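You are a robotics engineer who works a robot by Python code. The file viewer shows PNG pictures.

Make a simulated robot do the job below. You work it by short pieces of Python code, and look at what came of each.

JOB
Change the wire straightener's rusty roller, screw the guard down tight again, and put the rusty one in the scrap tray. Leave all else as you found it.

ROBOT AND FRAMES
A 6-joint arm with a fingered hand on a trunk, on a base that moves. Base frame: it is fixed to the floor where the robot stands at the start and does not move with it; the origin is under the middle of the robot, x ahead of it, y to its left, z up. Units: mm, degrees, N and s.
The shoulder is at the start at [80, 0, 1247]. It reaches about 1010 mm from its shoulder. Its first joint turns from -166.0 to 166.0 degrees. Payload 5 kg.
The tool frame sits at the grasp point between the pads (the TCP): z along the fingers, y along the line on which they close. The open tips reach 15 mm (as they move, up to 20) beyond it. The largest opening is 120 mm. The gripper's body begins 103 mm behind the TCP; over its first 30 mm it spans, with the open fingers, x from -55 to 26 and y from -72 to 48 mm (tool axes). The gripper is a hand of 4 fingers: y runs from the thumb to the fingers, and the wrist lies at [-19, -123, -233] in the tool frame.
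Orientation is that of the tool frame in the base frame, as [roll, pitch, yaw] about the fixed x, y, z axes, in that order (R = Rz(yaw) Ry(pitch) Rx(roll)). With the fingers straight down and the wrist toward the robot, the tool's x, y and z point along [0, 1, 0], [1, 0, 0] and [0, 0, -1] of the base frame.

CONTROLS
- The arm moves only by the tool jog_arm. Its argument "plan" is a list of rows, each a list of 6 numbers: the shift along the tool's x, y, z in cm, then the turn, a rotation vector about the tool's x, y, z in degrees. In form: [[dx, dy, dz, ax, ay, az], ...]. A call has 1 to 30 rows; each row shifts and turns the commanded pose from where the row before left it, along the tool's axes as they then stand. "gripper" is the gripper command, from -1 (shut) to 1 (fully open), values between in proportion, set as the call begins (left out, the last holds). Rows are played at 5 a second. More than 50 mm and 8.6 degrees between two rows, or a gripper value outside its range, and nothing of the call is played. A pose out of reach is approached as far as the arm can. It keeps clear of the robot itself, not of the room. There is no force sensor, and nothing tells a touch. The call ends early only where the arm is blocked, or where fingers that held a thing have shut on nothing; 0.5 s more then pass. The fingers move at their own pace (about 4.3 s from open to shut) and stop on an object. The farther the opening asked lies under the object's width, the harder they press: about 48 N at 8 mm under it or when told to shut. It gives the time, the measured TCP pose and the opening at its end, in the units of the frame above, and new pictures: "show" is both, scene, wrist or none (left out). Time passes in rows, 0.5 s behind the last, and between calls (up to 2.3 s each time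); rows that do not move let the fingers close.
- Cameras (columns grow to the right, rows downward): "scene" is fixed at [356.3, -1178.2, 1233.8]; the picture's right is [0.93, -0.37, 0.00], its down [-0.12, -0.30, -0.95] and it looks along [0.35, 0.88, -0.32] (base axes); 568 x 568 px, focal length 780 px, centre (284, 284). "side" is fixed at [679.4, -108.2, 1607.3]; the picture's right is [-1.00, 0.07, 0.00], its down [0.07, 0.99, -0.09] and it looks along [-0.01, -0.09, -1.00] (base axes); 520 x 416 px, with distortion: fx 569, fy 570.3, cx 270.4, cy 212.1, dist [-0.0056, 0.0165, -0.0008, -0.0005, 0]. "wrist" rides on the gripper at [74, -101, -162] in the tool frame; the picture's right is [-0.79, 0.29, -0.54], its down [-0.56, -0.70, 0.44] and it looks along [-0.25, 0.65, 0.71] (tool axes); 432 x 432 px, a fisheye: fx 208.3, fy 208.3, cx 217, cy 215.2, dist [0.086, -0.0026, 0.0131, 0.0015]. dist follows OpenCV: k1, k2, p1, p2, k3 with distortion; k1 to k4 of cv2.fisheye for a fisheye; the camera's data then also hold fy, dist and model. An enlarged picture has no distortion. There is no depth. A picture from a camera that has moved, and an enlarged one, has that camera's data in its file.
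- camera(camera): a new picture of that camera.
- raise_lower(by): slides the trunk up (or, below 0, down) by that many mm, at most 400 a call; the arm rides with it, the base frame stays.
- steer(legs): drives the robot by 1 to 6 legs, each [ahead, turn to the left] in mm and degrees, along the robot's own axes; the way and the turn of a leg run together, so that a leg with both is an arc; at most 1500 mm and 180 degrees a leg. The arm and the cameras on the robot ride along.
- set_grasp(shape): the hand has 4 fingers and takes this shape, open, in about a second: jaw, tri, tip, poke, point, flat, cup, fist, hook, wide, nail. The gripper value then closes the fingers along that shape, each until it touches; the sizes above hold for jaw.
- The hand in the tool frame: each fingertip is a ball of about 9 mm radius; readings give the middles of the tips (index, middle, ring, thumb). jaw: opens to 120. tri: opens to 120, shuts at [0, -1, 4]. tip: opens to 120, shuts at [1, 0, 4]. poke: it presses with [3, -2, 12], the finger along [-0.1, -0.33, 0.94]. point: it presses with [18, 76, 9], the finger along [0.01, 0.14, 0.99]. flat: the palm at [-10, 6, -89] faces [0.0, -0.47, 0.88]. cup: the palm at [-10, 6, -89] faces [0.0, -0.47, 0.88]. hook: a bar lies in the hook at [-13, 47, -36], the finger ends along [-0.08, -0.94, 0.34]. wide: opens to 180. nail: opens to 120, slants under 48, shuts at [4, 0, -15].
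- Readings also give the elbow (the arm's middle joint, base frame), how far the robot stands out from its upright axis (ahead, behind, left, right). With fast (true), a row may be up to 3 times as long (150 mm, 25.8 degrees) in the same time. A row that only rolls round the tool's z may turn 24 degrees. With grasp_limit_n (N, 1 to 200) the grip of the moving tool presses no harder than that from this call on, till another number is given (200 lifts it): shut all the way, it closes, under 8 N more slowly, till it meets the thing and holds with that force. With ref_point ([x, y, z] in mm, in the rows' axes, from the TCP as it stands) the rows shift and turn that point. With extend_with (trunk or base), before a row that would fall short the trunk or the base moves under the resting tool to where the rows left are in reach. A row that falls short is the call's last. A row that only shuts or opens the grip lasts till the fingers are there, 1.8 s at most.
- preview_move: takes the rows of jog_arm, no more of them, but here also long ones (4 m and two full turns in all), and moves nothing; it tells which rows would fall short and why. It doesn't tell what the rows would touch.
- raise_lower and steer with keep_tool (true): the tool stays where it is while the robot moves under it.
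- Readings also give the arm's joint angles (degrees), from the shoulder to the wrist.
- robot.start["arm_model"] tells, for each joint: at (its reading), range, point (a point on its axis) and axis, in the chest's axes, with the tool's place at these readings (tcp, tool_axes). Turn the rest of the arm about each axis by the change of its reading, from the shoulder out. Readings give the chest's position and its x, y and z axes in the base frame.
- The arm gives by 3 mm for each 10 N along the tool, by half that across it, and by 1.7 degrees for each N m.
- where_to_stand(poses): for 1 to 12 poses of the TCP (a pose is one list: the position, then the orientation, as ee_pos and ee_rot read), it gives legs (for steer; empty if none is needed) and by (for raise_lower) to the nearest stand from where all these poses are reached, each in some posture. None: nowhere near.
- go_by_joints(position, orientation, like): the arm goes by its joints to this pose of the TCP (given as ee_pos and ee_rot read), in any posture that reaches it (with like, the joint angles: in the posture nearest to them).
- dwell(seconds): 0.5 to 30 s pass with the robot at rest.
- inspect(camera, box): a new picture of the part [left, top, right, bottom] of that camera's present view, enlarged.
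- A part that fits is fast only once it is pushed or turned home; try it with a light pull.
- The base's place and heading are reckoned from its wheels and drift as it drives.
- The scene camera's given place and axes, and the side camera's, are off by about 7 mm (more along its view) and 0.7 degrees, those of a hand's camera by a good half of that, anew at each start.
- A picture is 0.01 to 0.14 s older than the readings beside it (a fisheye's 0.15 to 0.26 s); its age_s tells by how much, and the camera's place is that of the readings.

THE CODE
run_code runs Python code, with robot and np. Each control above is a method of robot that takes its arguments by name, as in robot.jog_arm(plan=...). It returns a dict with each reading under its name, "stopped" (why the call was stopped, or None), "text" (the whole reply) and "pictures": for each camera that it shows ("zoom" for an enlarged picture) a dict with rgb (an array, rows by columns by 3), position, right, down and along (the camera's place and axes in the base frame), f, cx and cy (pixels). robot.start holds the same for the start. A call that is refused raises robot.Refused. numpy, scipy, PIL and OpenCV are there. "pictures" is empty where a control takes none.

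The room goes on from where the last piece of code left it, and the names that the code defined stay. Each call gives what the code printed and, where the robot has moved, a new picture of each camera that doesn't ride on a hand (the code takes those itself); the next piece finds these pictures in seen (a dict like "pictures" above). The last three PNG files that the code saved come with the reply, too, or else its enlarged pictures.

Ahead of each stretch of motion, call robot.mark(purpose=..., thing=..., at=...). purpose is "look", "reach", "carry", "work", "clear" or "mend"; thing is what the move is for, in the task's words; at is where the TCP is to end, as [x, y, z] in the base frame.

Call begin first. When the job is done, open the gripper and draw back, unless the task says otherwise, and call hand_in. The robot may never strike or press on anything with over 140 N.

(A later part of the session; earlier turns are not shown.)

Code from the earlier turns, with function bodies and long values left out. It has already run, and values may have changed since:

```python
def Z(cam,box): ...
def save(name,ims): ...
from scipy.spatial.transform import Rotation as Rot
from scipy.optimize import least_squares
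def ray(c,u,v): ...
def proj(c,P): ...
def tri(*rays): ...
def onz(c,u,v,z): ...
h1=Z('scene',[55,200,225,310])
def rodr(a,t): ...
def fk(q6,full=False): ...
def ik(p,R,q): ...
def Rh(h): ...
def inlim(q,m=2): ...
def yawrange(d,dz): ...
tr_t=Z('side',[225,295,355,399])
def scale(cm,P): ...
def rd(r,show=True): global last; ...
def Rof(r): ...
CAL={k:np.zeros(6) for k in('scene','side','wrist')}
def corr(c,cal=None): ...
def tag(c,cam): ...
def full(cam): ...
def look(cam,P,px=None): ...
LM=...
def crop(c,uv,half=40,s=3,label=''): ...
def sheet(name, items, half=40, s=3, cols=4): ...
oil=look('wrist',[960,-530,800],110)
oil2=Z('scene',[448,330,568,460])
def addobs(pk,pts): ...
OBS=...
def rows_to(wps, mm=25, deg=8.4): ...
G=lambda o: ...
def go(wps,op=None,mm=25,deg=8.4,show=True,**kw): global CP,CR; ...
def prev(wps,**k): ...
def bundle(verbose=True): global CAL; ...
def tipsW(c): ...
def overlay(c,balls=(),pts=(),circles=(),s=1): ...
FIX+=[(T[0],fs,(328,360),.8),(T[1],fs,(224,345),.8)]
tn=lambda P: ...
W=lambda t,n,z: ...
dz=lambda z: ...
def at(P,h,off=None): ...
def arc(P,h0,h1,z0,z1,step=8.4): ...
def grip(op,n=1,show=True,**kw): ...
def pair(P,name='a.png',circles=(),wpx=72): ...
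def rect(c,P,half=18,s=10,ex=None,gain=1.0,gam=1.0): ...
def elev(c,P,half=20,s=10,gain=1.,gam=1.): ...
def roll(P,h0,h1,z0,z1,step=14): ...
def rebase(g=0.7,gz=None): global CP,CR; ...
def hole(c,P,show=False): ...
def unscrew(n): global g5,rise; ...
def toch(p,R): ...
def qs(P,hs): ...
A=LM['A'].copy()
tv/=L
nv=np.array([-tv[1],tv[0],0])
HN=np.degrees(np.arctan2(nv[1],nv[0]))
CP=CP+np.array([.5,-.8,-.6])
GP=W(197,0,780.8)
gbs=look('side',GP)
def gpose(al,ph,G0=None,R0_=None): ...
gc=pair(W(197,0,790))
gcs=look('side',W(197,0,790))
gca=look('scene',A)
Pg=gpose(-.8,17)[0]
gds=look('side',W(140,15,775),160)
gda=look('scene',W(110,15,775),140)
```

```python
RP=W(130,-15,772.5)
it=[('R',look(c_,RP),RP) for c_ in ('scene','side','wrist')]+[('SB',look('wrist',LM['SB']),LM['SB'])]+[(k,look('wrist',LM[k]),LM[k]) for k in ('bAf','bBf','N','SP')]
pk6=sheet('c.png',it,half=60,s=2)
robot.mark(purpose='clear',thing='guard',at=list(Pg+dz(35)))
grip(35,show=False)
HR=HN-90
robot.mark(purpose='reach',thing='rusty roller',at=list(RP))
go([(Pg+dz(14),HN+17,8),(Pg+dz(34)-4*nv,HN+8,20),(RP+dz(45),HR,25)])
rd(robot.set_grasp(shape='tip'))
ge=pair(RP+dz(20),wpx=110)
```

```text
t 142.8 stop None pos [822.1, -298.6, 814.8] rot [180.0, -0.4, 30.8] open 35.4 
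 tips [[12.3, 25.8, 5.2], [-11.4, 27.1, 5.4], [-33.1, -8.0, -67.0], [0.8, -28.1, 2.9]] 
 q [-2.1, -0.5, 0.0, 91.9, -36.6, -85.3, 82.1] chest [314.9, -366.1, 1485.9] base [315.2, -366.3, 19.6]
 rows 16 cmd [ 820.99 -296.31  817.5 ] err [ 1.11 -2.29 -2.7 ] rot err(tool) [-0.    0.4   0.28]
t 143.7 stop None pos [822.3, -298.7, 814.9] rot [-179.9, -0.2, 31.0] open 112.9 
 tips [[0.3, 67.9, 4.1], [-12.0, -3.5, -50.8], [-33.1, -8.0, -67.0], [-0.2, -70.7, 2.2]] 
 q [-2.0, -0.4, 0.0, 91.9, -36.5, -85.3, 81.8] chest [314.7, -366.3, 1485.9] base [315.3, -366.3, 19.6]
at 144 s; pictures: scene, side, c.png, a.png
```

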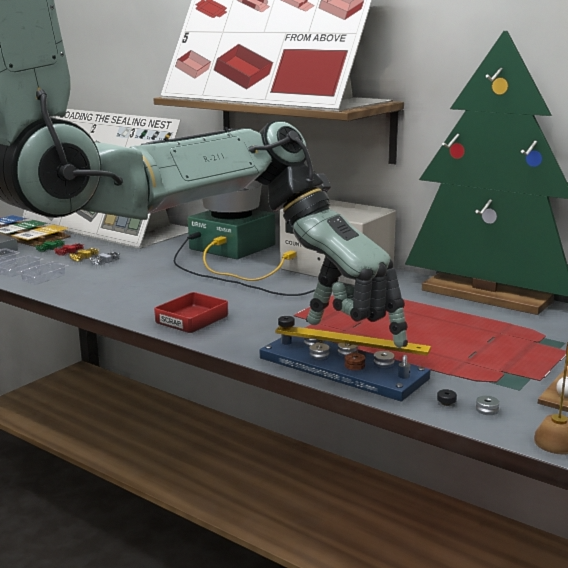

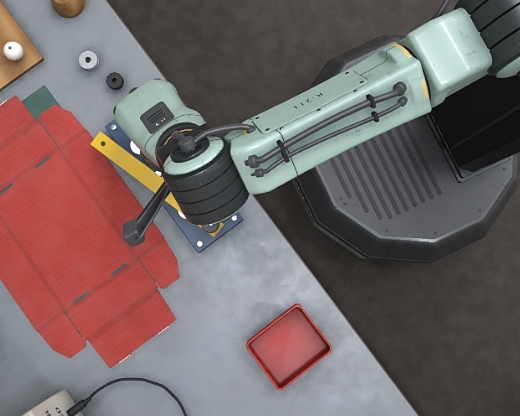

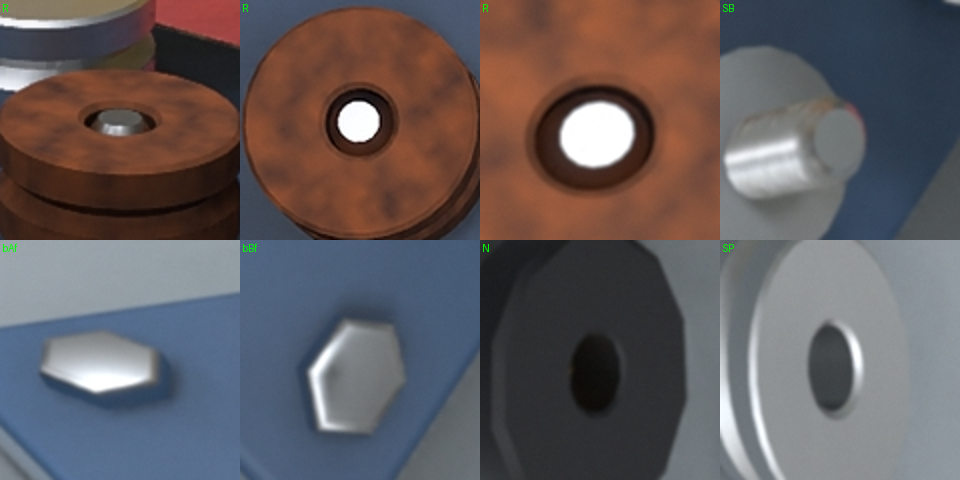

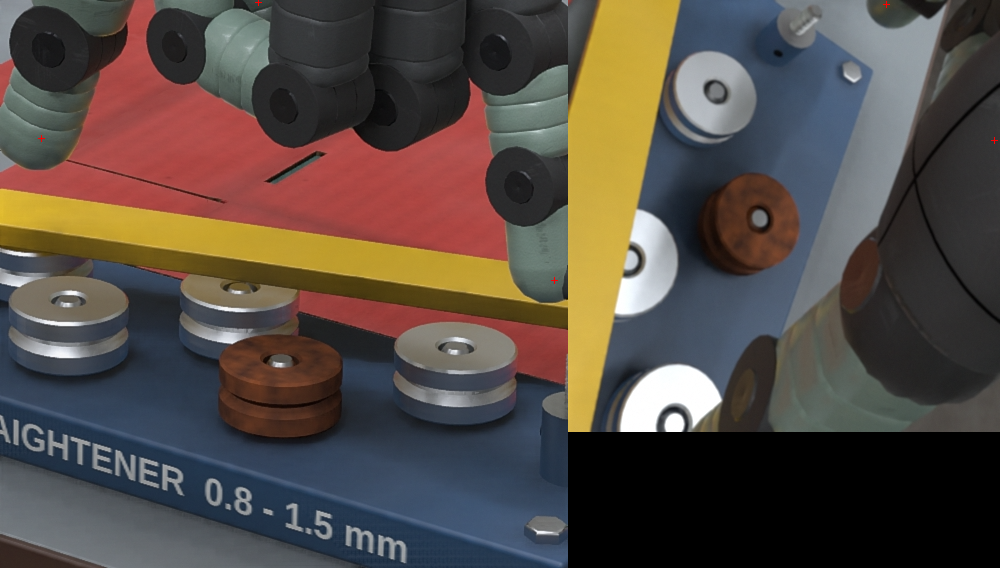

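```python
LM['R']=RP.copy()
addobs(pk6,[(121,117),(359,121),(597,134),(837,141),(102,360),(360,376),(596,373),(835.5,369.5)])
rebase(.4)
go([(RP+dz(19),HR,4)],op=38)
it=[(k,look('wrist',LM[k]),LM[k]) for k in ('R','SB','bBf','bBb','bAb','bAf','N','SP')]
pk7=sheet('c.png',it,half=60,s=2)
fs=look('scene',RP+dz(10),95);fw=look('wrist',RP+dz(12),90)
save('a.png',[overlay(fs,tipsW(fs)[[0,3]]),overlay(fw,tipsW(fw)[[0,3]])])
print(proj(corr(fs),tipsW(fs)),proj(corr(fw),tipsW(fw)))
```

```text
t 145.9 stop None pos [820.1, -295.3, 791.9] rot [-179.9, -0.3, 31.0] open 42.5 
 tips [[2.1, 25.9, 5.4], [-12.3, -4.7, -56.1], [-33.1, -8.0, -67.0], [0.0, -34.2, 3.9]] 
 q [-2.2, 0.0, 0.0, 87.2, -36.7, -82.1, 84.5] chest [314.8, -366.2, 1485.9] base [315.3, -366.3, 19.6]
 rows 7 cmd [ 820.99 -296.31  791.5 ] err [-0.89  1.01  0.4 ] rot err(tool) [0.1  0.3  0.08]
[[377.06 291.98]
 [236.38  35.68]
 [175.64  15.17]
 [153.96 228.67]] [[244.81 110.33]
 [462.06 162.08]
 [599.52 223.25]
 [168.23 355.39]]
at 146 s; pictures: scene, side, c.png, a.png
```

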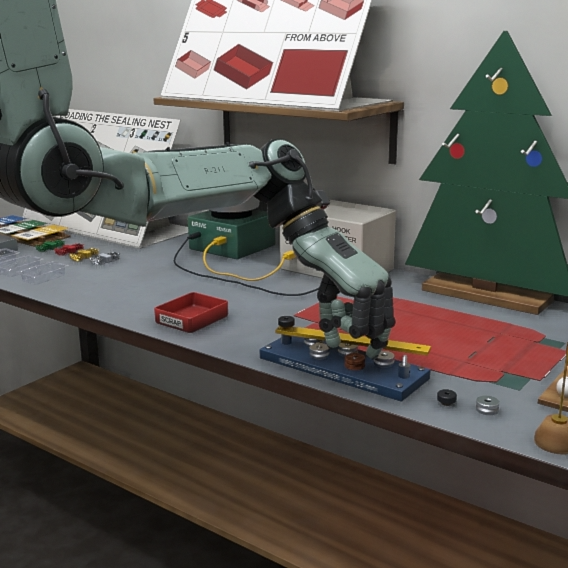

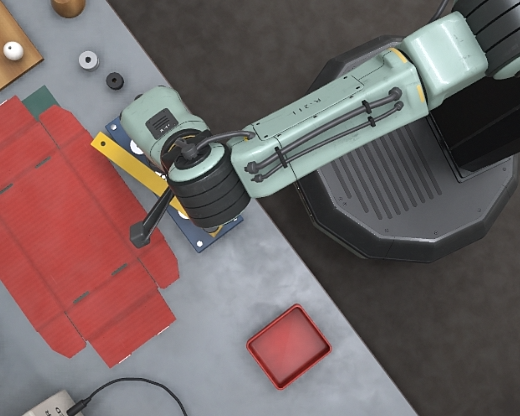

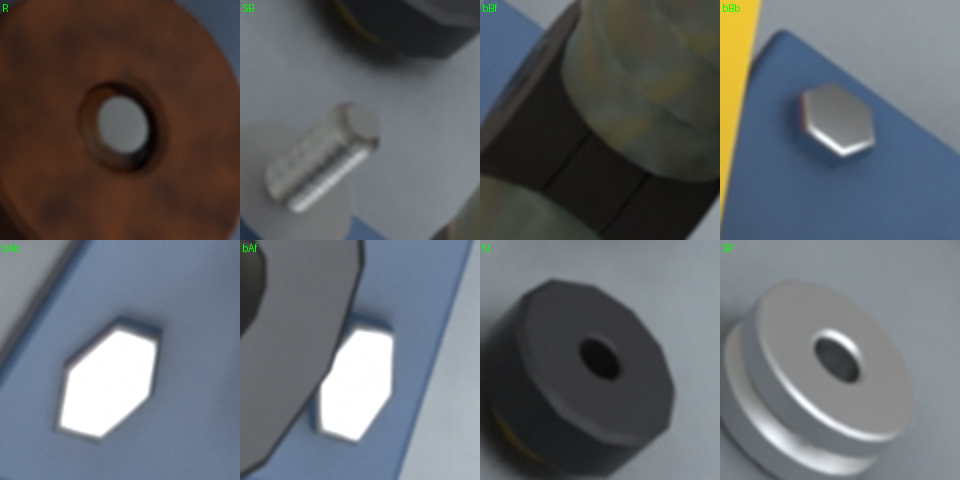

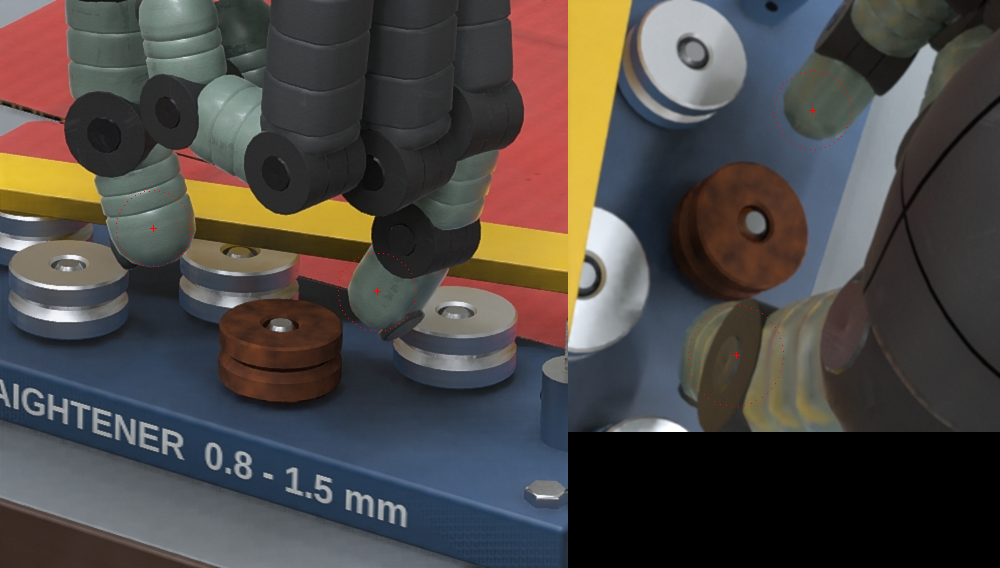

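```python
addobs(pk7,[(123,125.5),(361,125),(838.5,118),(588.5-480,383),(356,384.5),(601,358.5),(838,356)])
import inspect as _i
print(robot.camera(camera='wrist')['text'])
def bundle(verbose=True):
    global CAL,PE
    names=sorted({o[0] for o in OBS});poses=sorted({o[1]['pose'] for o in OBS if o[1]['cam']=='wrist'})
    x0=np.r_[CAL['scene'],CAL['side'],CAL['wrist'],np.concatenate([LM[n] for n in names]),np.zeros(6*len(poses))]
    pre=[(names.index(n),c,ray(c,*uv)) for n,c,uv in OBS];pf=[(P,c,ray(c,*uv),s) for P,c,uv,s in FIX]
    def cr(c,p,d,cal,dRs):
        x=cal[c['cam']];dR=dRs[c['cam']]
        if c['cam']=='wrist': Rt=c['Rt'];return p+Rt@x[:3],Rt@dR@Rt.T@d
        return p+x[:3],dR@d
    def f(x,det=False):
        cal=dict(scene=x[:6],side=x[6:12],wrist=x[12:18]);X=x[18:18+3*len(names)].reshape(-1,3);E=x[18+3*len(names):].reshape(-1,6)
        dRs={k:Rot.from_rotvec(np.radians(v[3:])).as_matrix() for k,v in cal.items()};ER=Rot.from_rotvec(np.radians(E[:,3:])).as_matrix()
        r=[];dd=[]
        for i,c,(p,d) in pre:
            p,d=cr(c,p,d,cal,dRs)
            if c['cam']=='wrist':
                j=poses.index(c['pose']);p=c['pt']+E[j,:3]+ER[j]@(p-c['pt']);d=ER[j]@d
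            v=X[i]-p;e=v-d*(v@d)/(d@d);r.append(e/0.2);dd.append((names[i],c['cam'],c.get('pose'),round(float(np.linalg.norm(e)),2)))
        for P,c,(p,d),s in pf:
            p,d=cr(c,p,d,cal,dRs)
            if c['cam']!='wrist': P=P+E[poses.index(c['pose']),:3]
            v=P-p;e=v-d*(v@d)/(d@d);r.append(e/max(s,.8));dd.append(('fix',c['cam'],c.get('pose'),round(float(np.linalg.norm(e)),2)))
        if det: return dd
        r+=[cal['scene']/[15,15,10,.7,.7,1.2],cal['side']/[15,15,12,.7,.7,1.2],cal['wrist']/[4,4,4,.4,.4,.4],(E/[.9,.9,.9,.15,.15,.15]).ravel()]
        zb=np.array([X[names.index(n)][2] for n in('bAf','bBf','bBb','bAb')]);r.append((zb-zb.mean())/0.1)
        return np.concatenate(r)
    s=least_squares(f,x0,loss='soft_l1',f_scale=2);x=s.x
    CAL=dict(scene=x[:6],side=x[6:12],wrist=x[12:18]);sd=np.sqrt(np.diag(np.linalg.inv(s.jac.T@s.jac)))
    for i,n in enumerate(names):
        LM[n]=x[18+3*i:21+3*i]
        if verbose: print(n,LM[n],'sd',sd[18+3*i:21+3*i],tn(LM[n]))
    PE=dict(zip(poses,x[18+3*len(names):].reshape(-1,6)))
    print(CAL);print('worst',sorted(f(x,True),key=lambda a:-a[3])[:8]);print(np.array(list(PE.values())))
T=tipsW(fs);FIX+=[(T[3],fs,(154,227),.8),(T[0],fs,(383,293),.8),(T[0],fw,(248,108),.8)]
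bundle()
```

```text
taken
A [ 766.87 -177.39  794.59] sd [0.71 0.67 0.64] [  0.22   0.04 794.59]
B [ 869.8  -348.73  794.36] sd [0.38 0.39 0.61] [200.09  -0.27 794.36]
N [ 896.05 -413.71  755.53] sd [0.52 0.47 0.66] [269.3  -11.33 755.53]
R [ 821.01 -296.32  772.61] sd [0.41 0.45 0.64] [130.02 -15.   772.61]
SB [ 869.88 -348.57  787.36] sd [0.39 0.41 0.62] [200.    -0.12 787.36]
SP [ 933.93 -450.17  754.55] sd [0.63 0.55 0.67] [320.08   2.29 754.55]
bAb [ 789.21 -152.27  759.35] sd [0.77 0.66 0.65] [ -9.77  32.15 759.35]
bAf [ 734.33 -185.19  759.35] sd [0.72 0.74 0.64] [ -9.91 -31.85 759.35]
bBb [ 902.46 -340.58  759.34] sd [0.39 0.41 0.64] [209.98  31.92 759.34]
bBf [ 847.6  -373.62  759.34] sd [0.42 0.41 0.64] [209.95 -32.12 759.34]
{'scene': array([-12.36,  -3.7 ,  -2.08,  -0.31,   0.58,  -1.11]), 'side': array([ 1.53, -9.73, -3.69,  0.31, -0.44, -1.7 ]), 'wrist': array([-2.12,  0.6 ,  3.03,  0.13, -0.11, -0.3 ])}
worst [('fix', 'scene', 51, 1.46), ('fix', 'scene', 5, 1.45), ('fix', 'scene', 5, 1.11), ('fix', 'wrist', 4, 0.83), ('fix', 'wrist', 4, 0.75), ('fix', 'wrist', 51, 0.72), ('fix', 'scene', 51, 0.68), ('fix', 'scene', 4, 0.64)]
[[ 0.19  0.06  0.56  0.01  0.04 -0.07]
 [-0.21  0.6  -0.71  0.1  -0.02  0.15]
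 [-0.54  0.7  -0.19  0.03  0.02 -0.06]
 [-0.35 -0.58  0.08 -0.01  0.   -0.01]
 [-0.03  0.25 -0.51  0.03  0.01  0.02]
 [ 0.5  -0.67  2.23 -0.26 -0.11  0.14]
 [ 0.11  0.65  0.14 -0.13 -0.08 -0.03]
 [ 0.35 -1.06 -0.87  0.01  0.07 -0.11]]
at 146 s; pictures: none, as the robot has not moved
```

```python
A=LM['A'].copy();B=LM['B'].copy();RP=LM['R'].copy()
CP=CP+np.array([-.35,.3,.2])
OT=np.array([.7,-2.3,0])
go([(at([RP[0],RP[1],772.7],HR,OT),HR,6)],op=35)
grip(0,grasp_limit_n=10)
gf=pair(RP,circles=[(RP,2.4)])
```

```text
t 147.1 stop None pos [820.8, -298.7, 772.9] rot [-179.9, -0.2, 31.0] open 36.4 
 tips [[-0.1, 25.9, 4.3], [-11.7, -4.3, -55.2], [-33.1, -8.0, -67.0], [0.0, -27.6, 2.7]] 
 q [-1.9, 0.5, 0.0, 83.3, -37.1, -79.2, 86.2] chest [314.7, -366.3, 1485.9] base [315.3, -366.3, 19.6]
 rows 4 cmd [ 821.6  -298.65  772.7 ] err [-0.8  -0.05  0.2 ] rot err(tool) [0.1  0.2  0.08]
t 148.6 stop None pos [820.7, -298.8, 773.1] rot [-179.9, -0.2, 31.0] open 24.5 
 tips [[2.6, 20.2, 4.8], [-11.4, -3.8, -62.9], [-33.6, -7.6, -71.9], [-0.5, -23.3, 3.3]] 
 q [-1.9, 0.5, 0.0, 83.4, -37.0, -79.2, 86.2] chest [314.7, -366.4, 1485.9] base [315.3, -366.3, 19.6]
at 149 s; pictures: scene, side, a.png
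```

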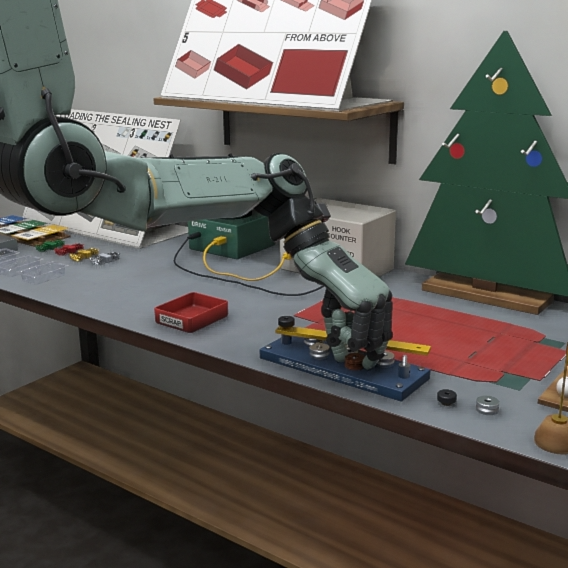

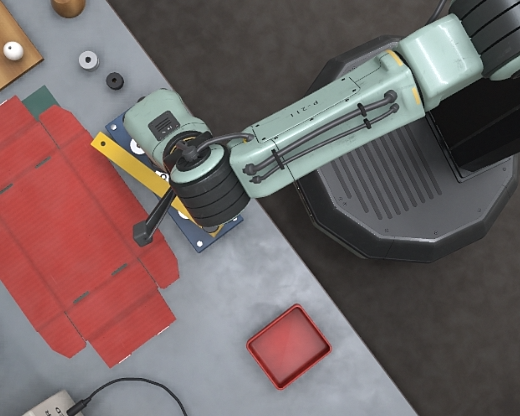

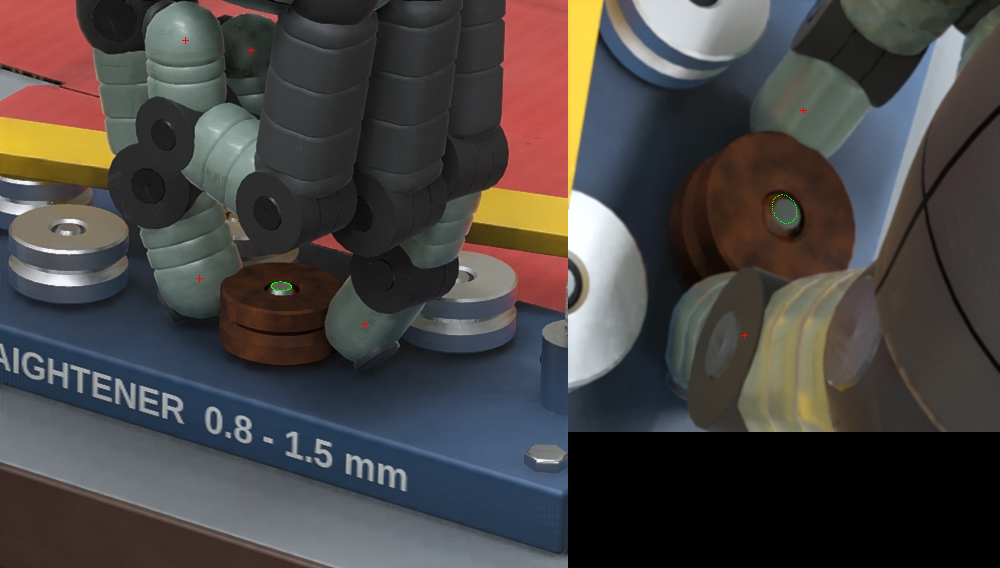

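```python
tc=[onz(corr(tr_t),*p,766) for p in ((287,35),(428,218),(222,380),(85,202))];TC=np.mean(tc,0);print([tn(p) for p in tc],TC)
h1['cam']='scene';print(tn(tri(ray(corr(h1),462,409),ray(corr(tr_t),222,379))[0]))
robot.mark(purpose='carry',thing='rusty roller',at=[TC[0],TC[1],760])
go([(CP+dz(16),HR,4),(CP+dz(32),HR,8)])
gg=pair(RP+dz(22),circles=[(RP,2.4)],wpx=90)
```

```text
[array([-166.21,  -30.14,  766.  ]), array([-249.18,  -31.21,  766.  ]), array([-250.14,   63.05,  766.  ]), array([-169.9 ,   64.68,  766.  ])] [673.25  10.04 766.  ]
[-248.99   63.23  767.33]
t 150.2 stop None pos [821.8, -297.8, 804.0] rot [-179.9, -0.3, 31.0] open 24.5 
 tips [[2.6, 20.2, 4.8], [-11.2, -3.1, -69.7], [-32.4, -5.1, -78.2], [-0.5, -23.3, 3.3]] 
 q [-1.8, -0.2, 0.0, 89.6, -36.5, -83.5, 82.8] chest [314.7, -366.3, 1485.9] base [315.3, -366.3, 19.6]
 rows 6 cmd [ 821.6  -298.65  804.7 ] err [ 0.2   0.85 -0.7 ] rot err(tool) [0.1  0.3  0.08]
at 150 s; pictures: scene, side, a.png
```

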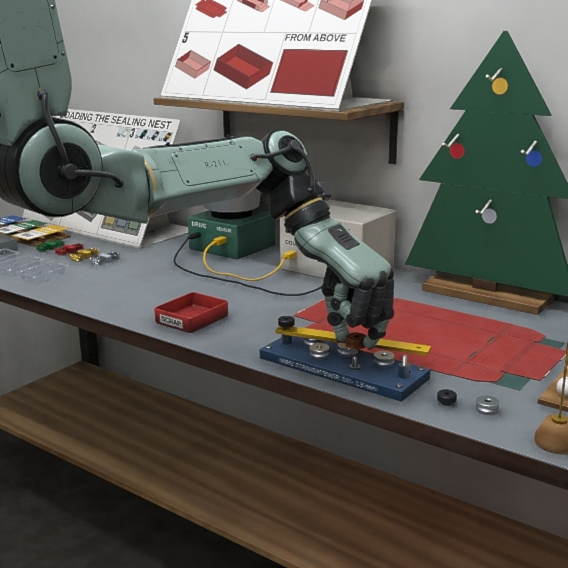

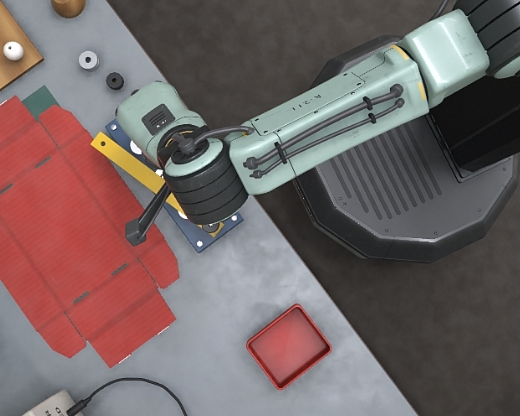

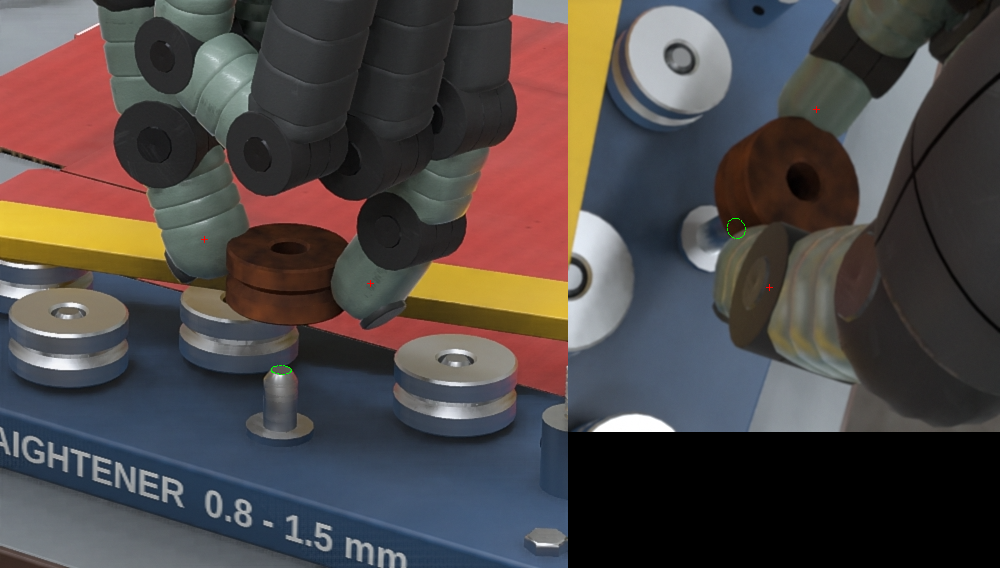

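```python
PK=W(-100,0,755.2)
robot.mark(purpose='carry',thing='rusty roller',at=list(PK))
wps=[(W(115,-15,820),HR,15),(W(70,-12,830),HR,25),(W(-55,-3,830),HR,32),(W(-88,0,818),HR,20),(PK+dz(35),HR,16),(PK+dz(6),HR,12),(PK,HR,3)]
prev(wps)
go(wps)
gh=pair(PK,wpx=90)
```

```text
every row is in reach
fingertips at the last pose, as now bent (base frame): [[728.0, -107.0, 750.0], [705.0, -94.0, 825.0], [685.0, -104.0, 833.0], [704.0, -71.0, 752.0]]
t 154.0 stop None pos [716.1, -91.0, 756.6] rot [-179.9, -0.1, 30.9] open 24.5 
 tips [[1.1, 18.6, 5.4], [-11.2, -3.1, -69.7], [-32.4, -5.1, -78.2], [-0.5, -23.3, 3.3]] 
 q [-35.0, 8.3, 0.0, 71.0, -33.5, -95.0, 115.4] chest [314.3, -366.4, 1485.9] base [315.2, -366.3, 19.6]
 rows 17 cmd [715.24 -91.75 755.2 ] err [0.86 0.75 1.4 ] rot err(tool) [0.1  0.1  0.18]
at 154 s; pictures: scene, side, a.png
```

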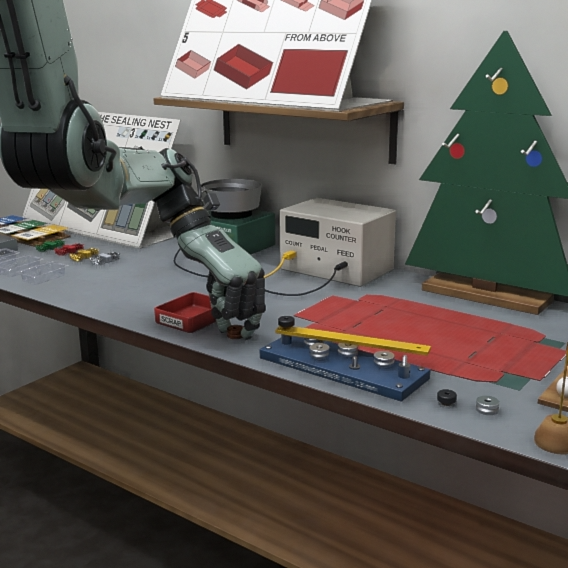

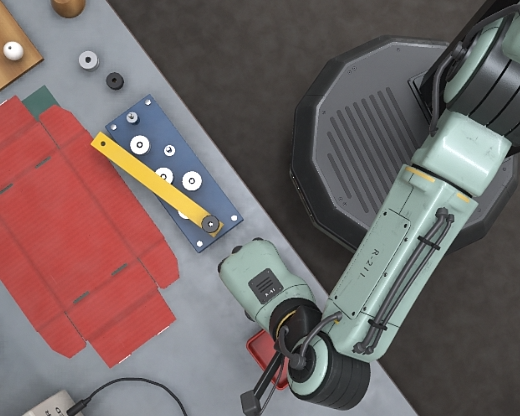

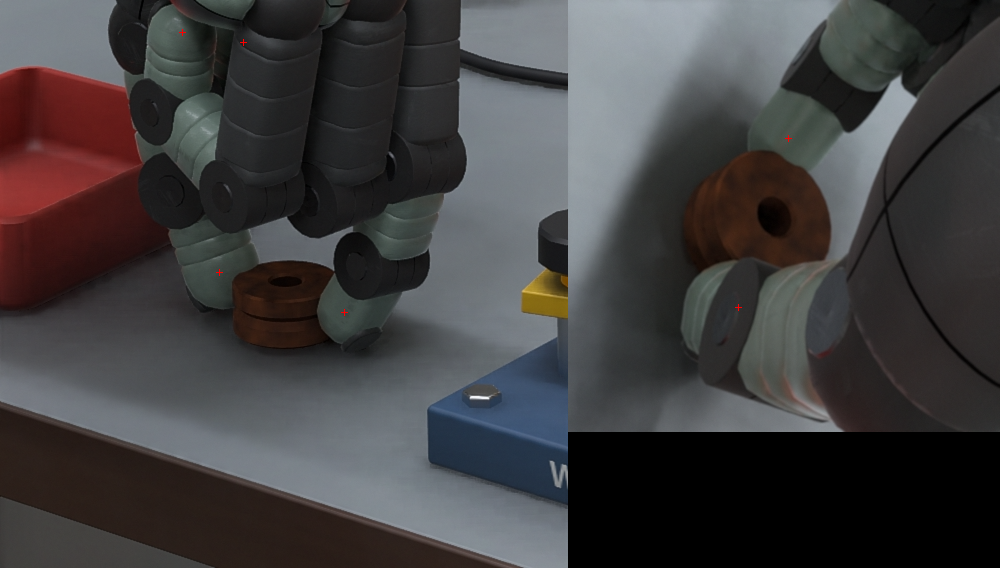

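```python
oil2['cam']='scene'
o0,e=tri(ray(corr(oil),243,208),ray(corr(oil2),532,386));print(tn(o0),e)
n1=np.cross(ray(corr(oil),243,208)[1],ray(corr(oil),299,194)[1]);n2=np.cross(ray(corr(oil2),532,386)[1],ray(corr(oil2),567,50)[1]);d=np.cross(n1,n2);d/=d[2];print(d@tv,d@nv)
SP=LM['SP'].copy()
for h in (-79,-14,0,20):
    print(h,[(Rh(h).T@(o0+d*s-SP)).round(0).tolist() for s in (0,50,100,150)],Rh(h).T@(LM['N']-SP))
o3=look('wrist',o0+dz(50),90);save('a.png',[overlay(o3,pts=[o0+d*s for s in (0,50,100,150)])])
```

```text
[420.12 -28.55 774.66] [0.05, 0.05]
-0.017596323909300826 0.004771140154665834
-79 [[6.0, 105.0, -20.0], [5.0, 104.0, -70.0], [5.0, 103.0, -120.0], [5.0, 102.0, -170.0]] [-30.23 -43.01  -0.99]
-14 [[-93.0, 49.0, -20.0], [-92.0, 49.0, -70.0], [-91.0, 48.0, -120.0], [-90.0, 48.0, -170.0]] [ 26.21 -45.57  -0.99]
0 [[-102.0, 25.0, -20.0], [-101.0, 25.0, -70.0], [-100.0, 25.0, -120.0], [-99.0, 25.0, -170.0]] [ 36.45 -37.88  -0.99]
20 [[-104.0, -11.0, -20.0], [-103.0, -11.0, -70.0], [-102.0, -11.0, -120.0], [-102.0, -11.0, -170.0]] [ 47.21 -23.13  -0.99]
at 154 s; pictures: a.png
```

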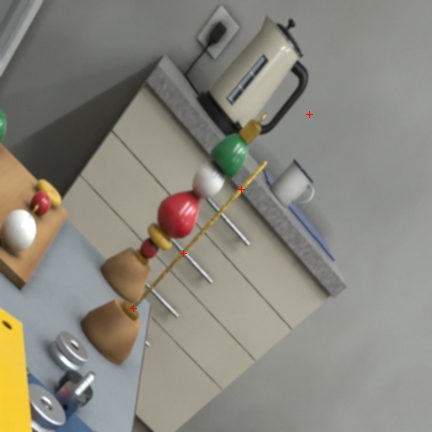

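```python
HS=-8;OT=np.array([.7,-1.6,0])
robot.mark(purpose='clear',thing='rusty roller',at=list(PK+dz(50)))
grip(42,show=False)
robot.mark(purpose='reach',thing='new roller',at=list(SP))
S0=at(SP,HS,OT)
wps=[(PK+dz(20),HR,10),(W(-95,0,810),HR,20),(W(-60,0,835),HR+3,25),(W(270,0,835),HS-3,40),(S0+dz(55),HS,25),(S0+dz(18),HS,14)]
prev(wps)
go(wps)
it=[(k,look('wrist',LM[k]),LM[k]) for k in ('R','SB','bBf','bBb','N','SP')]+[('K',look(c_,PK),PK) for c_ in ('scene','side')]
pk8=sheet('c.png',it,half=60,s=2)
fs=look('scene',SP+dz(10),95);fw=look('wrist',SP+dz(10),90)
save('a.png',[overlay(fs,tipsW(fs)[[0,3]]),overlay(fw,tipsW(fw)[[0,3]],circles=[(SP,4.6)])])
```

```text
every row is in reach
fingertips at the last pose, as now bent (base frame): [[968.0, -456.0, 768.0], [929.0, -461.0, 829.0], [922.0, -483.0, 838.0], [905.0, -447.0, 769.0]]
t 160.4 stop None pos [935.1, -448.9, 772.6] rot [-180.0, 0.0, 81.4] open 43.0 
 tips [[0.8, 30.3, 5.5], [-11.3, -4.4, -55.2], [-33.4, -8.3, -64.9], [0.9, -31.4, 4.2]] 
 q [34.4, 9.2, 0.0, 72.8, 5.4, -45.3, -8.8] chest [314.8, -366.3, 1485.9] base [315.3, -366.3, 19.6]
 rows 21 cmd [ 935.42 -451.08  772.55] err [-0.32  2.18  0.05] rot err(tool) [0.  0.  0.6]
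at 160 s; pictures: scene, side, c.png, a.png
```

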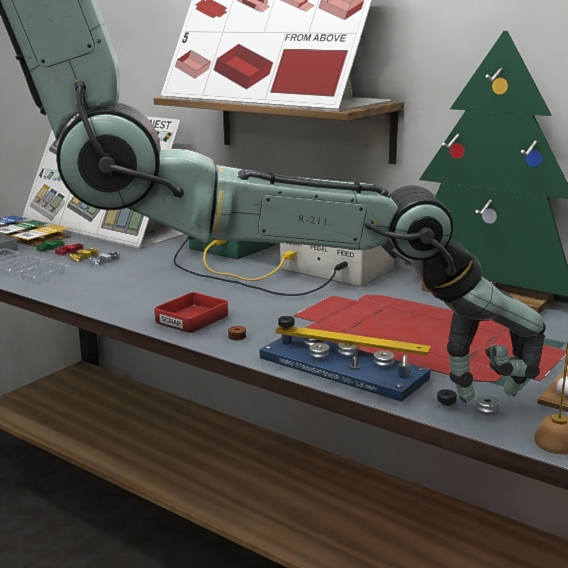

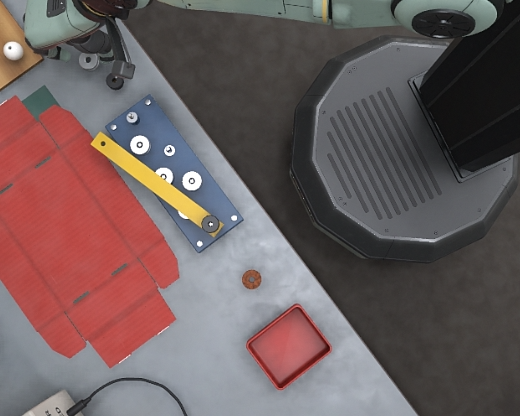

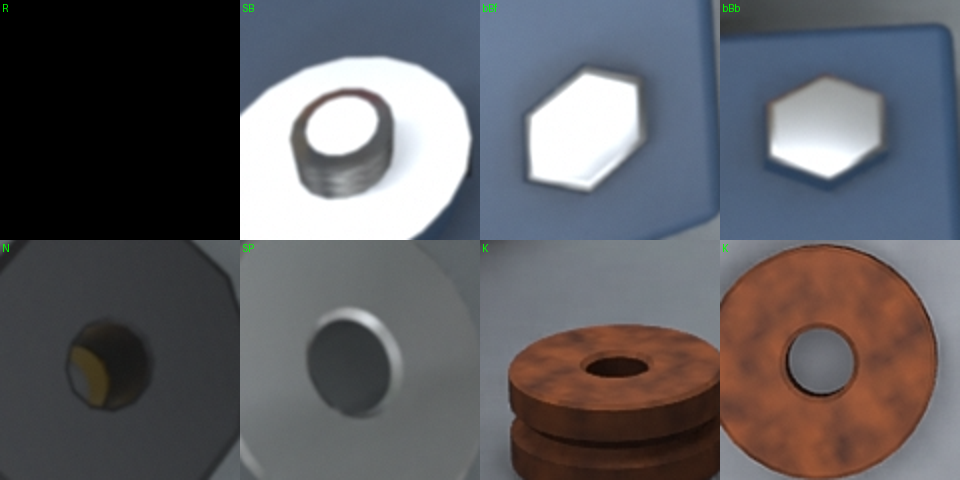

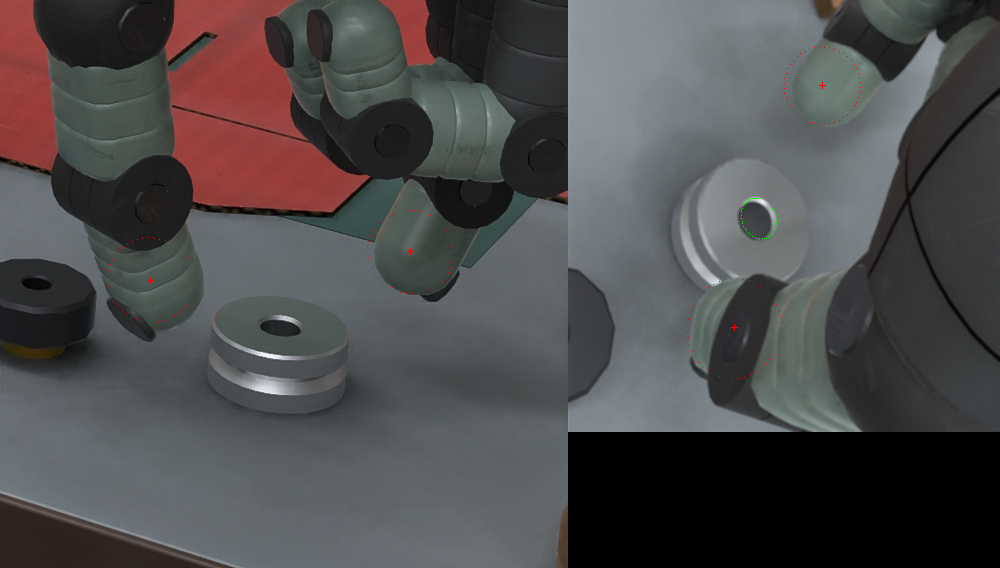

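```python
LM['K']=PK.copy()
addobs(pk8,[(342,125),(584.5,129),(827,126),(109.5,364.5),(353,362),(617,364.5),(819,361.5)])
bundle()
def truepose(c):
    e=PE[c['pose']];return c['pt']+e[:3],Rot.from_rotvec(np.radians(e[3:])).as_matrix()@c['Rt']
p,R=truepose(fw);print('true',p,'cmd',CP,'spare in tool',R.T@(LM['SP']-p))
def intool(c,uv,zt):
    p,d=ray(corr(c),*uv);p=c['Rt'].T@(p-c['pt']);d=c['Rt'].T@d;return p+d*(zt-p[2])/d[2]
print('rusty in hand',intool(gg[1],(802-568,180),0.5),intool(gh[1],(774-568,216),0.5),intool(gf[1],(783-568,212),0.5))
print('index',intool(fw,(828-568,90),5))
```

```text
A [ 766.86 -177.45  794.63] sd [0.69 0.65 0.61] [  0.04  -0.04 794.63]
B [ 869.74 -348.65  794.42] sd [0.36 0.38 0.58] [199.77  -0.32 794.42]
K [717.73 -91.89 754.25] sd [0.98 0.92 0.77] [-98.6    2.06 754.25]
N [ 895.98 -413.56  755.6 ] sd [0.45 0.42 0.62] [268.92 -11.35 755.6 ]
R [ 820.97 -296.28  772.67] sd [0.4  0.45 0.6 ] [129.75 -15.04 772.67]
SB [ 869.82 -348.47  787.42] sd [0.36 0.38 0.58] [199.66  -0.15 787.42]
SP [ 933.85 -449.99  754.61] sd [0.55 0.49 0.63] [319.67   2.27 754.61]
bAb [ 789.17 -152.32  759.4 ] sd [0.74 0.64 0.61] [ -9.96  32.04 759.4 ]
bAf [ 734.33 -185.23  759.39] sd [0.69 0.71 0.6 ] [-10.09 -31.91 759.39]
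bBb [ 902.37 -340.53  759.39] sd [0.36 0.38 0.6 ] [209.67  31.83 759.39]
bBf [ 847.55 -373.49  759.39] sd [0.38 0.39 0.6 ] [209.6  -32.15 759.39]
{'scene': array([-13.33,  -2.58,  -1.86,  -0.34,   0.57,  -1.17]), 'side': array([  1.97, -10.19,  -3.8 ,   0.34,  -0.41,  -1.68]), 'wrist': array([-2.27,  0.8 ,  3.15,  0.14, -0.09, -0.3 ])}
worst [('fix', 'scene', 5, 1.43), ('fix', 'scene', 51, 1.36), ('fix', 'scene', 5, 1.15), ('fix', 'wrist', 4, 0.85), ('fix', 'wrist', 51, 0.74), ('fix', 'wrist', 4, 0.73), ('fix', 'scene', 51, 0.65), ('fix', 'scene', 4, 0.6)]
[[ 0.14  0.16  0.36  0.    0.03 -0.06]
 [-0.32  0.72 -0.72  0.1  -0.02  0.15]
 [-0.56  0.82 -0.12  0.04  0.03 -0.06]
 [-0.41 -0.54  0.04 -0.01  0.01 -0.01]
 [-0.06  0.27 -0.4   0.04  0.01  0.03]
 [ 0.52 -0.64  2.31 -0.26 -0.11  0.14]
 [-0.06  0.69  0.21 -0.15 -0.09 -0.02]
 [ 0.29 -0.93 -0.77  0.    0.07 -0.1 ]
 [ 0.49 -0.51 -0.09  0.04  0.01 -0.03]]
true [ 935.59 -449.41  772.51] cmd [ 935.42 -451.08  772.55] spare in tool [-0.85 -1.63 17.89]
rusty in hand [ 1.99 -0.18  0.5 ] [ 0.28 -3.35  0.5 ] [ 1.65 -2.55  0.5 ]
index [-0.73 29.77  5.  ]
at 160 s; pictures: none, as the robot has not moved
```

```python
SP=LM['SP'].copy();RP=LM['R'].copy()
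CP=CP+0.7*(p-CP)
OT=np.array([.5,-1.2,0])
go([(at([SP[0],SP[1],755.0],HS,OT),HS,6)],op=37)
grip(0,grasp_limit_n=10)
gi=pair(SP,circles=[(SP,4.6)])
```

```text
t 161.5 stop None pos [932.6, -452.5, 756.0] rot [179.9, 0.0, 81.4] open 38.2 
 tips [[0.9, 25.9, 4.0], [-12.5, -4.0, -55.6], [-32.7, -8.3, -65.7], [0.2, -27.8, 3.6]] 
 q [34.6, 9.9, 0.0, 68.9, 5.9, -42.0, -9.6] chest [314.3, -366.2, 1485.9] base [315.2, -366.3, 19.6]
 rows 3 cmd [ 934.97 -450.65  755.  ] err [-2.37 -1.85  1.  ] rot err(tool) [-0.1 -0.   0.6]
t 163.2 stop None pos [933.1, -452.9, 755.9] rot [179.8, 0.0, 81.5] open 28.2 
 tips [[0.9, 21.8, 4.2], [-11.6, -5.1, -62.9], [-33.5, -8.1, -71.8], [-0.1, -20.3, 3.5]] 
 q [34.6, 9.9, 0.0, 68.8, 5.9, -41.8, -9.5] chest [314.5, -366.4, 1485.9] base [315.3, -366.3, 19.6]
at 163 s; pictures: scene, side, a.png
```

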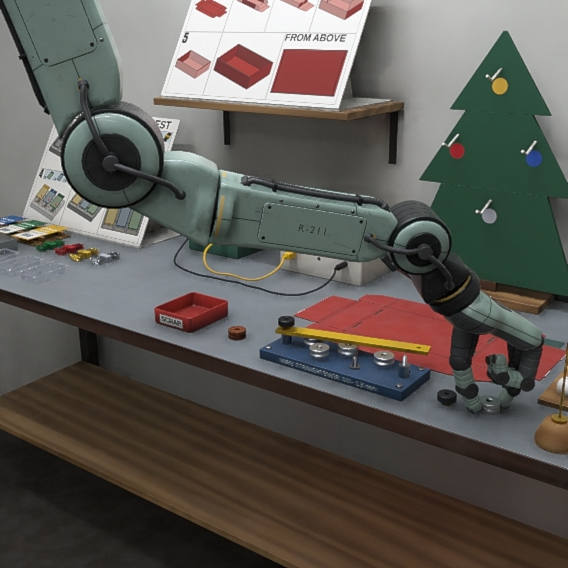

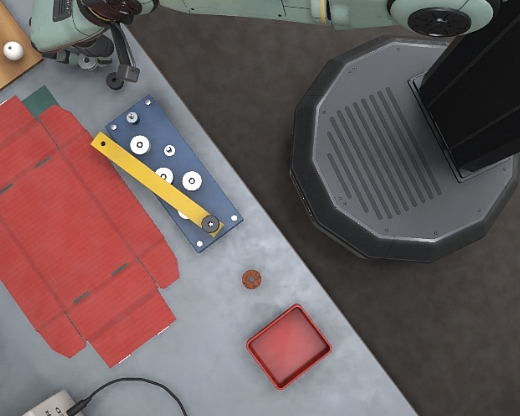

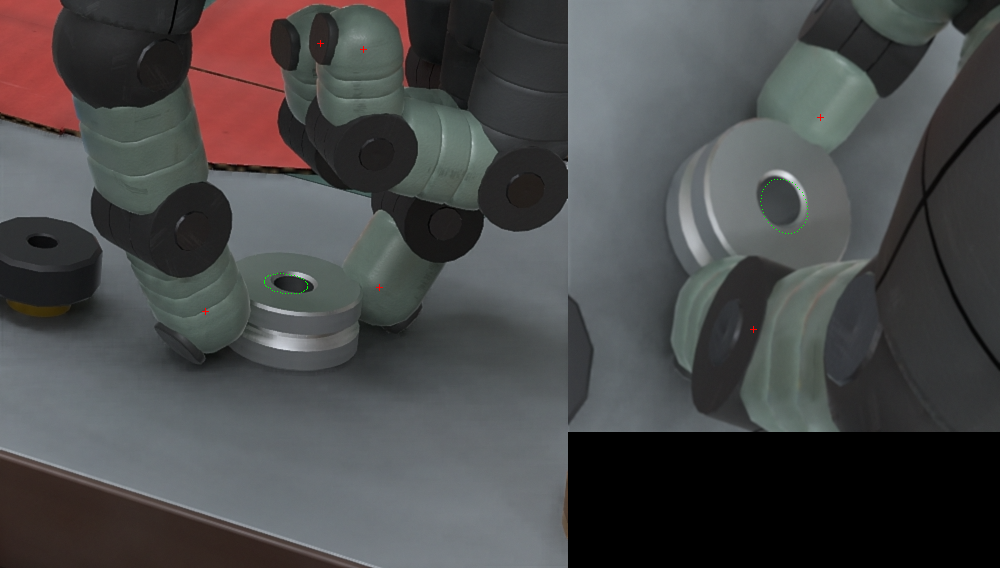

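```python
ih=intool(gi[1],(783-568,199),0.5);print(ih)
CP=CP+np.array([-.4,-.7,0.2])
robot.mark(purpose='carry',thing='new roller',at=list(RP))
OT=np.array([ih[0],ih[1],0])
H0=at([RP[0],RP[1],793],HR,OT)
wps=[(CP+dz(10),HS,5),(W(312,2,800),HS-5,16),(W(285,0,822),HS-13,22),(W(160,-13,822),HR+4,28),(H0+dz(18),HR,18),(H0,HR,7)]
go(wps)
it=[(k,look('wrist',LM[k]),LM[k]) for k in ('R','SB','bBf','bBb','bAb','bAf','N','A')]
pk9=sheet('c.png',it,half=60,s=2)
gj=pair(RP+dz(10),circles=[(RP,2.4),(RP+dz(20),4.6)])
```

```text
[4.02 0.74 0.5 ]
t 167.0 stop None pos [816.9, -298.1, 792.2] rot [-179.8, -0.1, 30.9] open 28.1 
 tips [[0.9, 21.8, 4.2], [-11.5, -1.5, -68.8], [-33.4, -5.2, -77.2], [-0.1, -20.3, 3.5]] 
 q [-1.9, -0.4, 0.0, 87.8, -36.6, -82.2, 84.0] chest [314.7, -366.1, 1485.9] base [315.3, -366.3, 19.6]
 rows 17 cmd [ 817.15 -297.72  793.  ] err [-0.25 -0.38 -0.8 ] rot err(tool) [0.2  0.1  0.18]
at 167 s; pictures: scene, side, c.png, a.png
```

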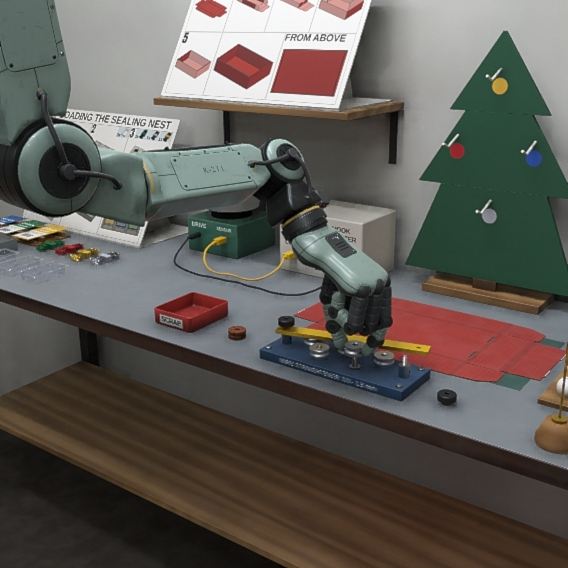

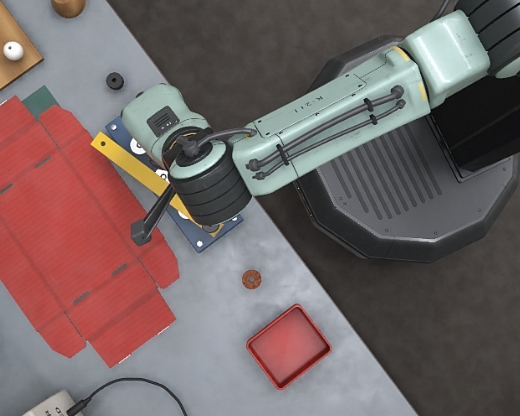

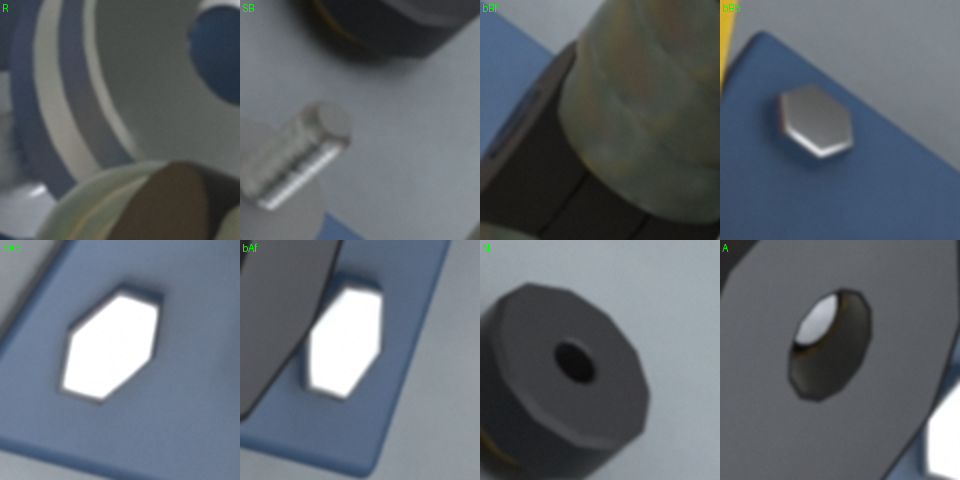

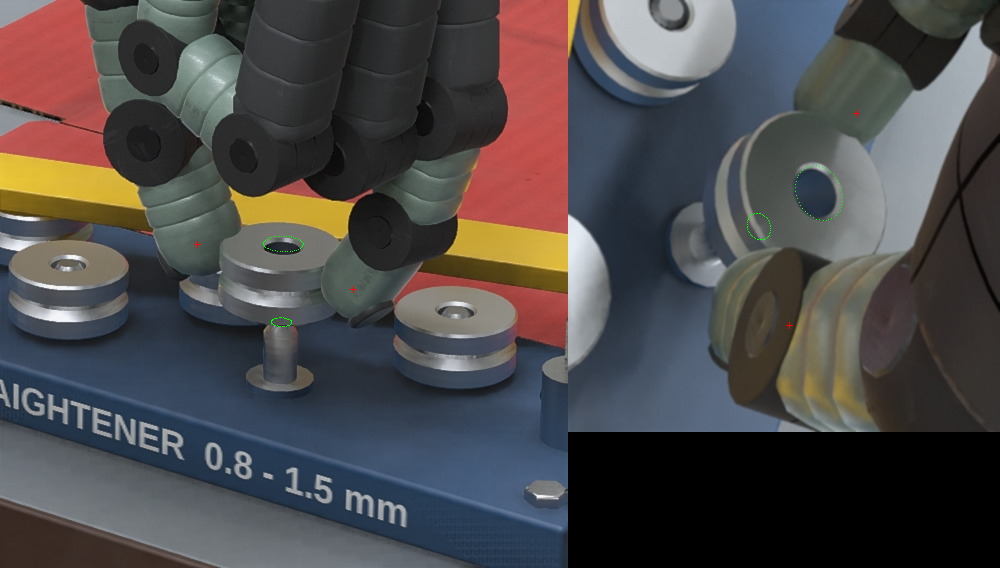

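```python
def locate(pk,pts_):
    ob=[pk(*p) for p in pts_];c=ob[0][1];rs=[(LM[n],ray(corr(cc),*uv)) for n,cc,uv in ob]
    def mv(e,p,d):
        R=Rot.from_rotvec(np.radians(e[3:])).as_matrix();return c['pt']+e[:3]+R@(p-c['pt']),R@d
    def f(e):
        r=[]
        for P,(p,d) in rs:
            p,d=mv(e,p,d);r.append(np.cross(P-p,d)/.15)
        return np.r_[np.concatenate(r),e/[1.1,1.1,1.1,.15,.15,.15]]
    s=least_squares(f,np.zeros(6));PE[c['pose']]=s.x;print('pose corr',s.x,'res',np.linalg.norm(s.fun[:-6].reshape(-1,3),axis=1)*.15)
def wray(c,u,v):
    e=PE[c['pose']];p,d=ray(corr(c),u,v);R=Rot.from_rotvec(np.radians(e[3:])).as_matrix();return c['pt']+e[:3]+R@(p-c['pt']),R@d
locate(pk9,[(333,124),(817,119),(111,347),(345.5,342.5),(575.5,362.5)])
pkh=sheet('a.png',[('h',gj[0],RP+dz(20)),('h',gj[1],RP+dz(20))],half=80,s=3,cols=2)
X,e=tri(ray(corr(gj[0]),282.5,244),wray(gj[1],818-568,191));print(X,e,X-RP,truepose(gj[1])[0]-CP)
```

```text
pose corr [-1.48 -0.37  2.7  -0.19  0.07 -0.12] res [0.22 0.26 0.03 0.05 0.16]
[ 819.81 -297.95  793.57] [0.04, 0.04] [-1.16 -1.67 20.89] [-1.72 -0.74  1.9 ]
at 167 s; pictures: a.png
```

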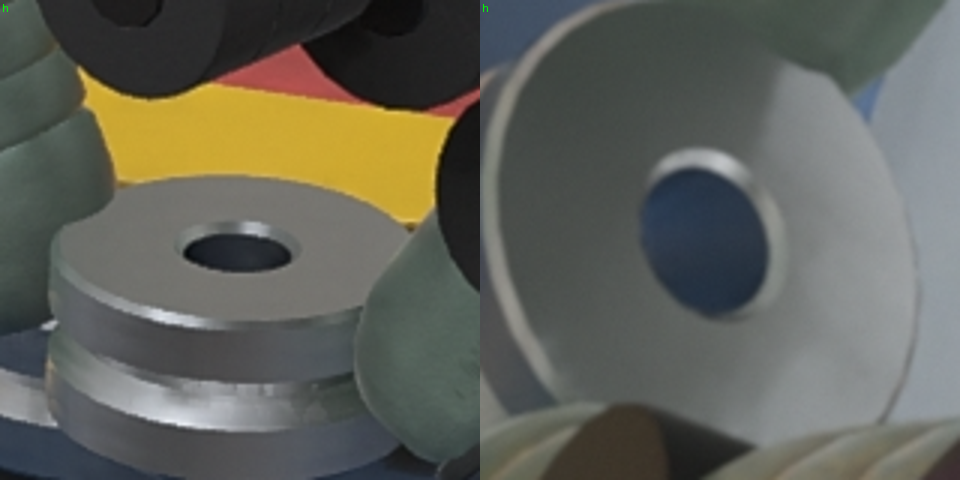

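```python
X,e=tri(ray(corr(gj[0]),*pkh(238,247)[2]),wray(gj[1],*pkh(714,235)[2]));print(X-RP,e)
c0=CP+np.r_[(RP-X)[:2],0]
go([(c0-dz(3),HR,4),(c0-dz(11),HR,2)])
gk=pair(RP+dz(10),circles=[(RP+dz(10),4.6)])
save('b.png',[elev(gk[0],RP,24,gain=1.3),rect(gk[1],RP+dz(10),24)])
```

```text
[-1.28 -1.95 20.45] [0.01, 0.01]
t 168.3 stop None pos [819.0, -294.9, 782.2] rot [-179.8, -0.1, 30.9] open 28.1 
 tips [[0.9, 21.8, 4.2], [-11.5, -1.5, -68.8], [-33.4, -5.2, -77.2], [-0.1, -20.3, 3.5]] 
 q [-2.1, 0.1, 0.0, 85.4, -36.8, -80.8, 85.3] chest [314.8, -366.3, 1485.9] base [315.3, -366.3, 19.6]
 rows 5 cmd [ 818.42 -295.77  782.  ] err [0.58 0.87 0.2 ] rot err(tool) [0.2  0.1  0.18]
at 168 s; pictures: scene, side, a.png, b.png
```

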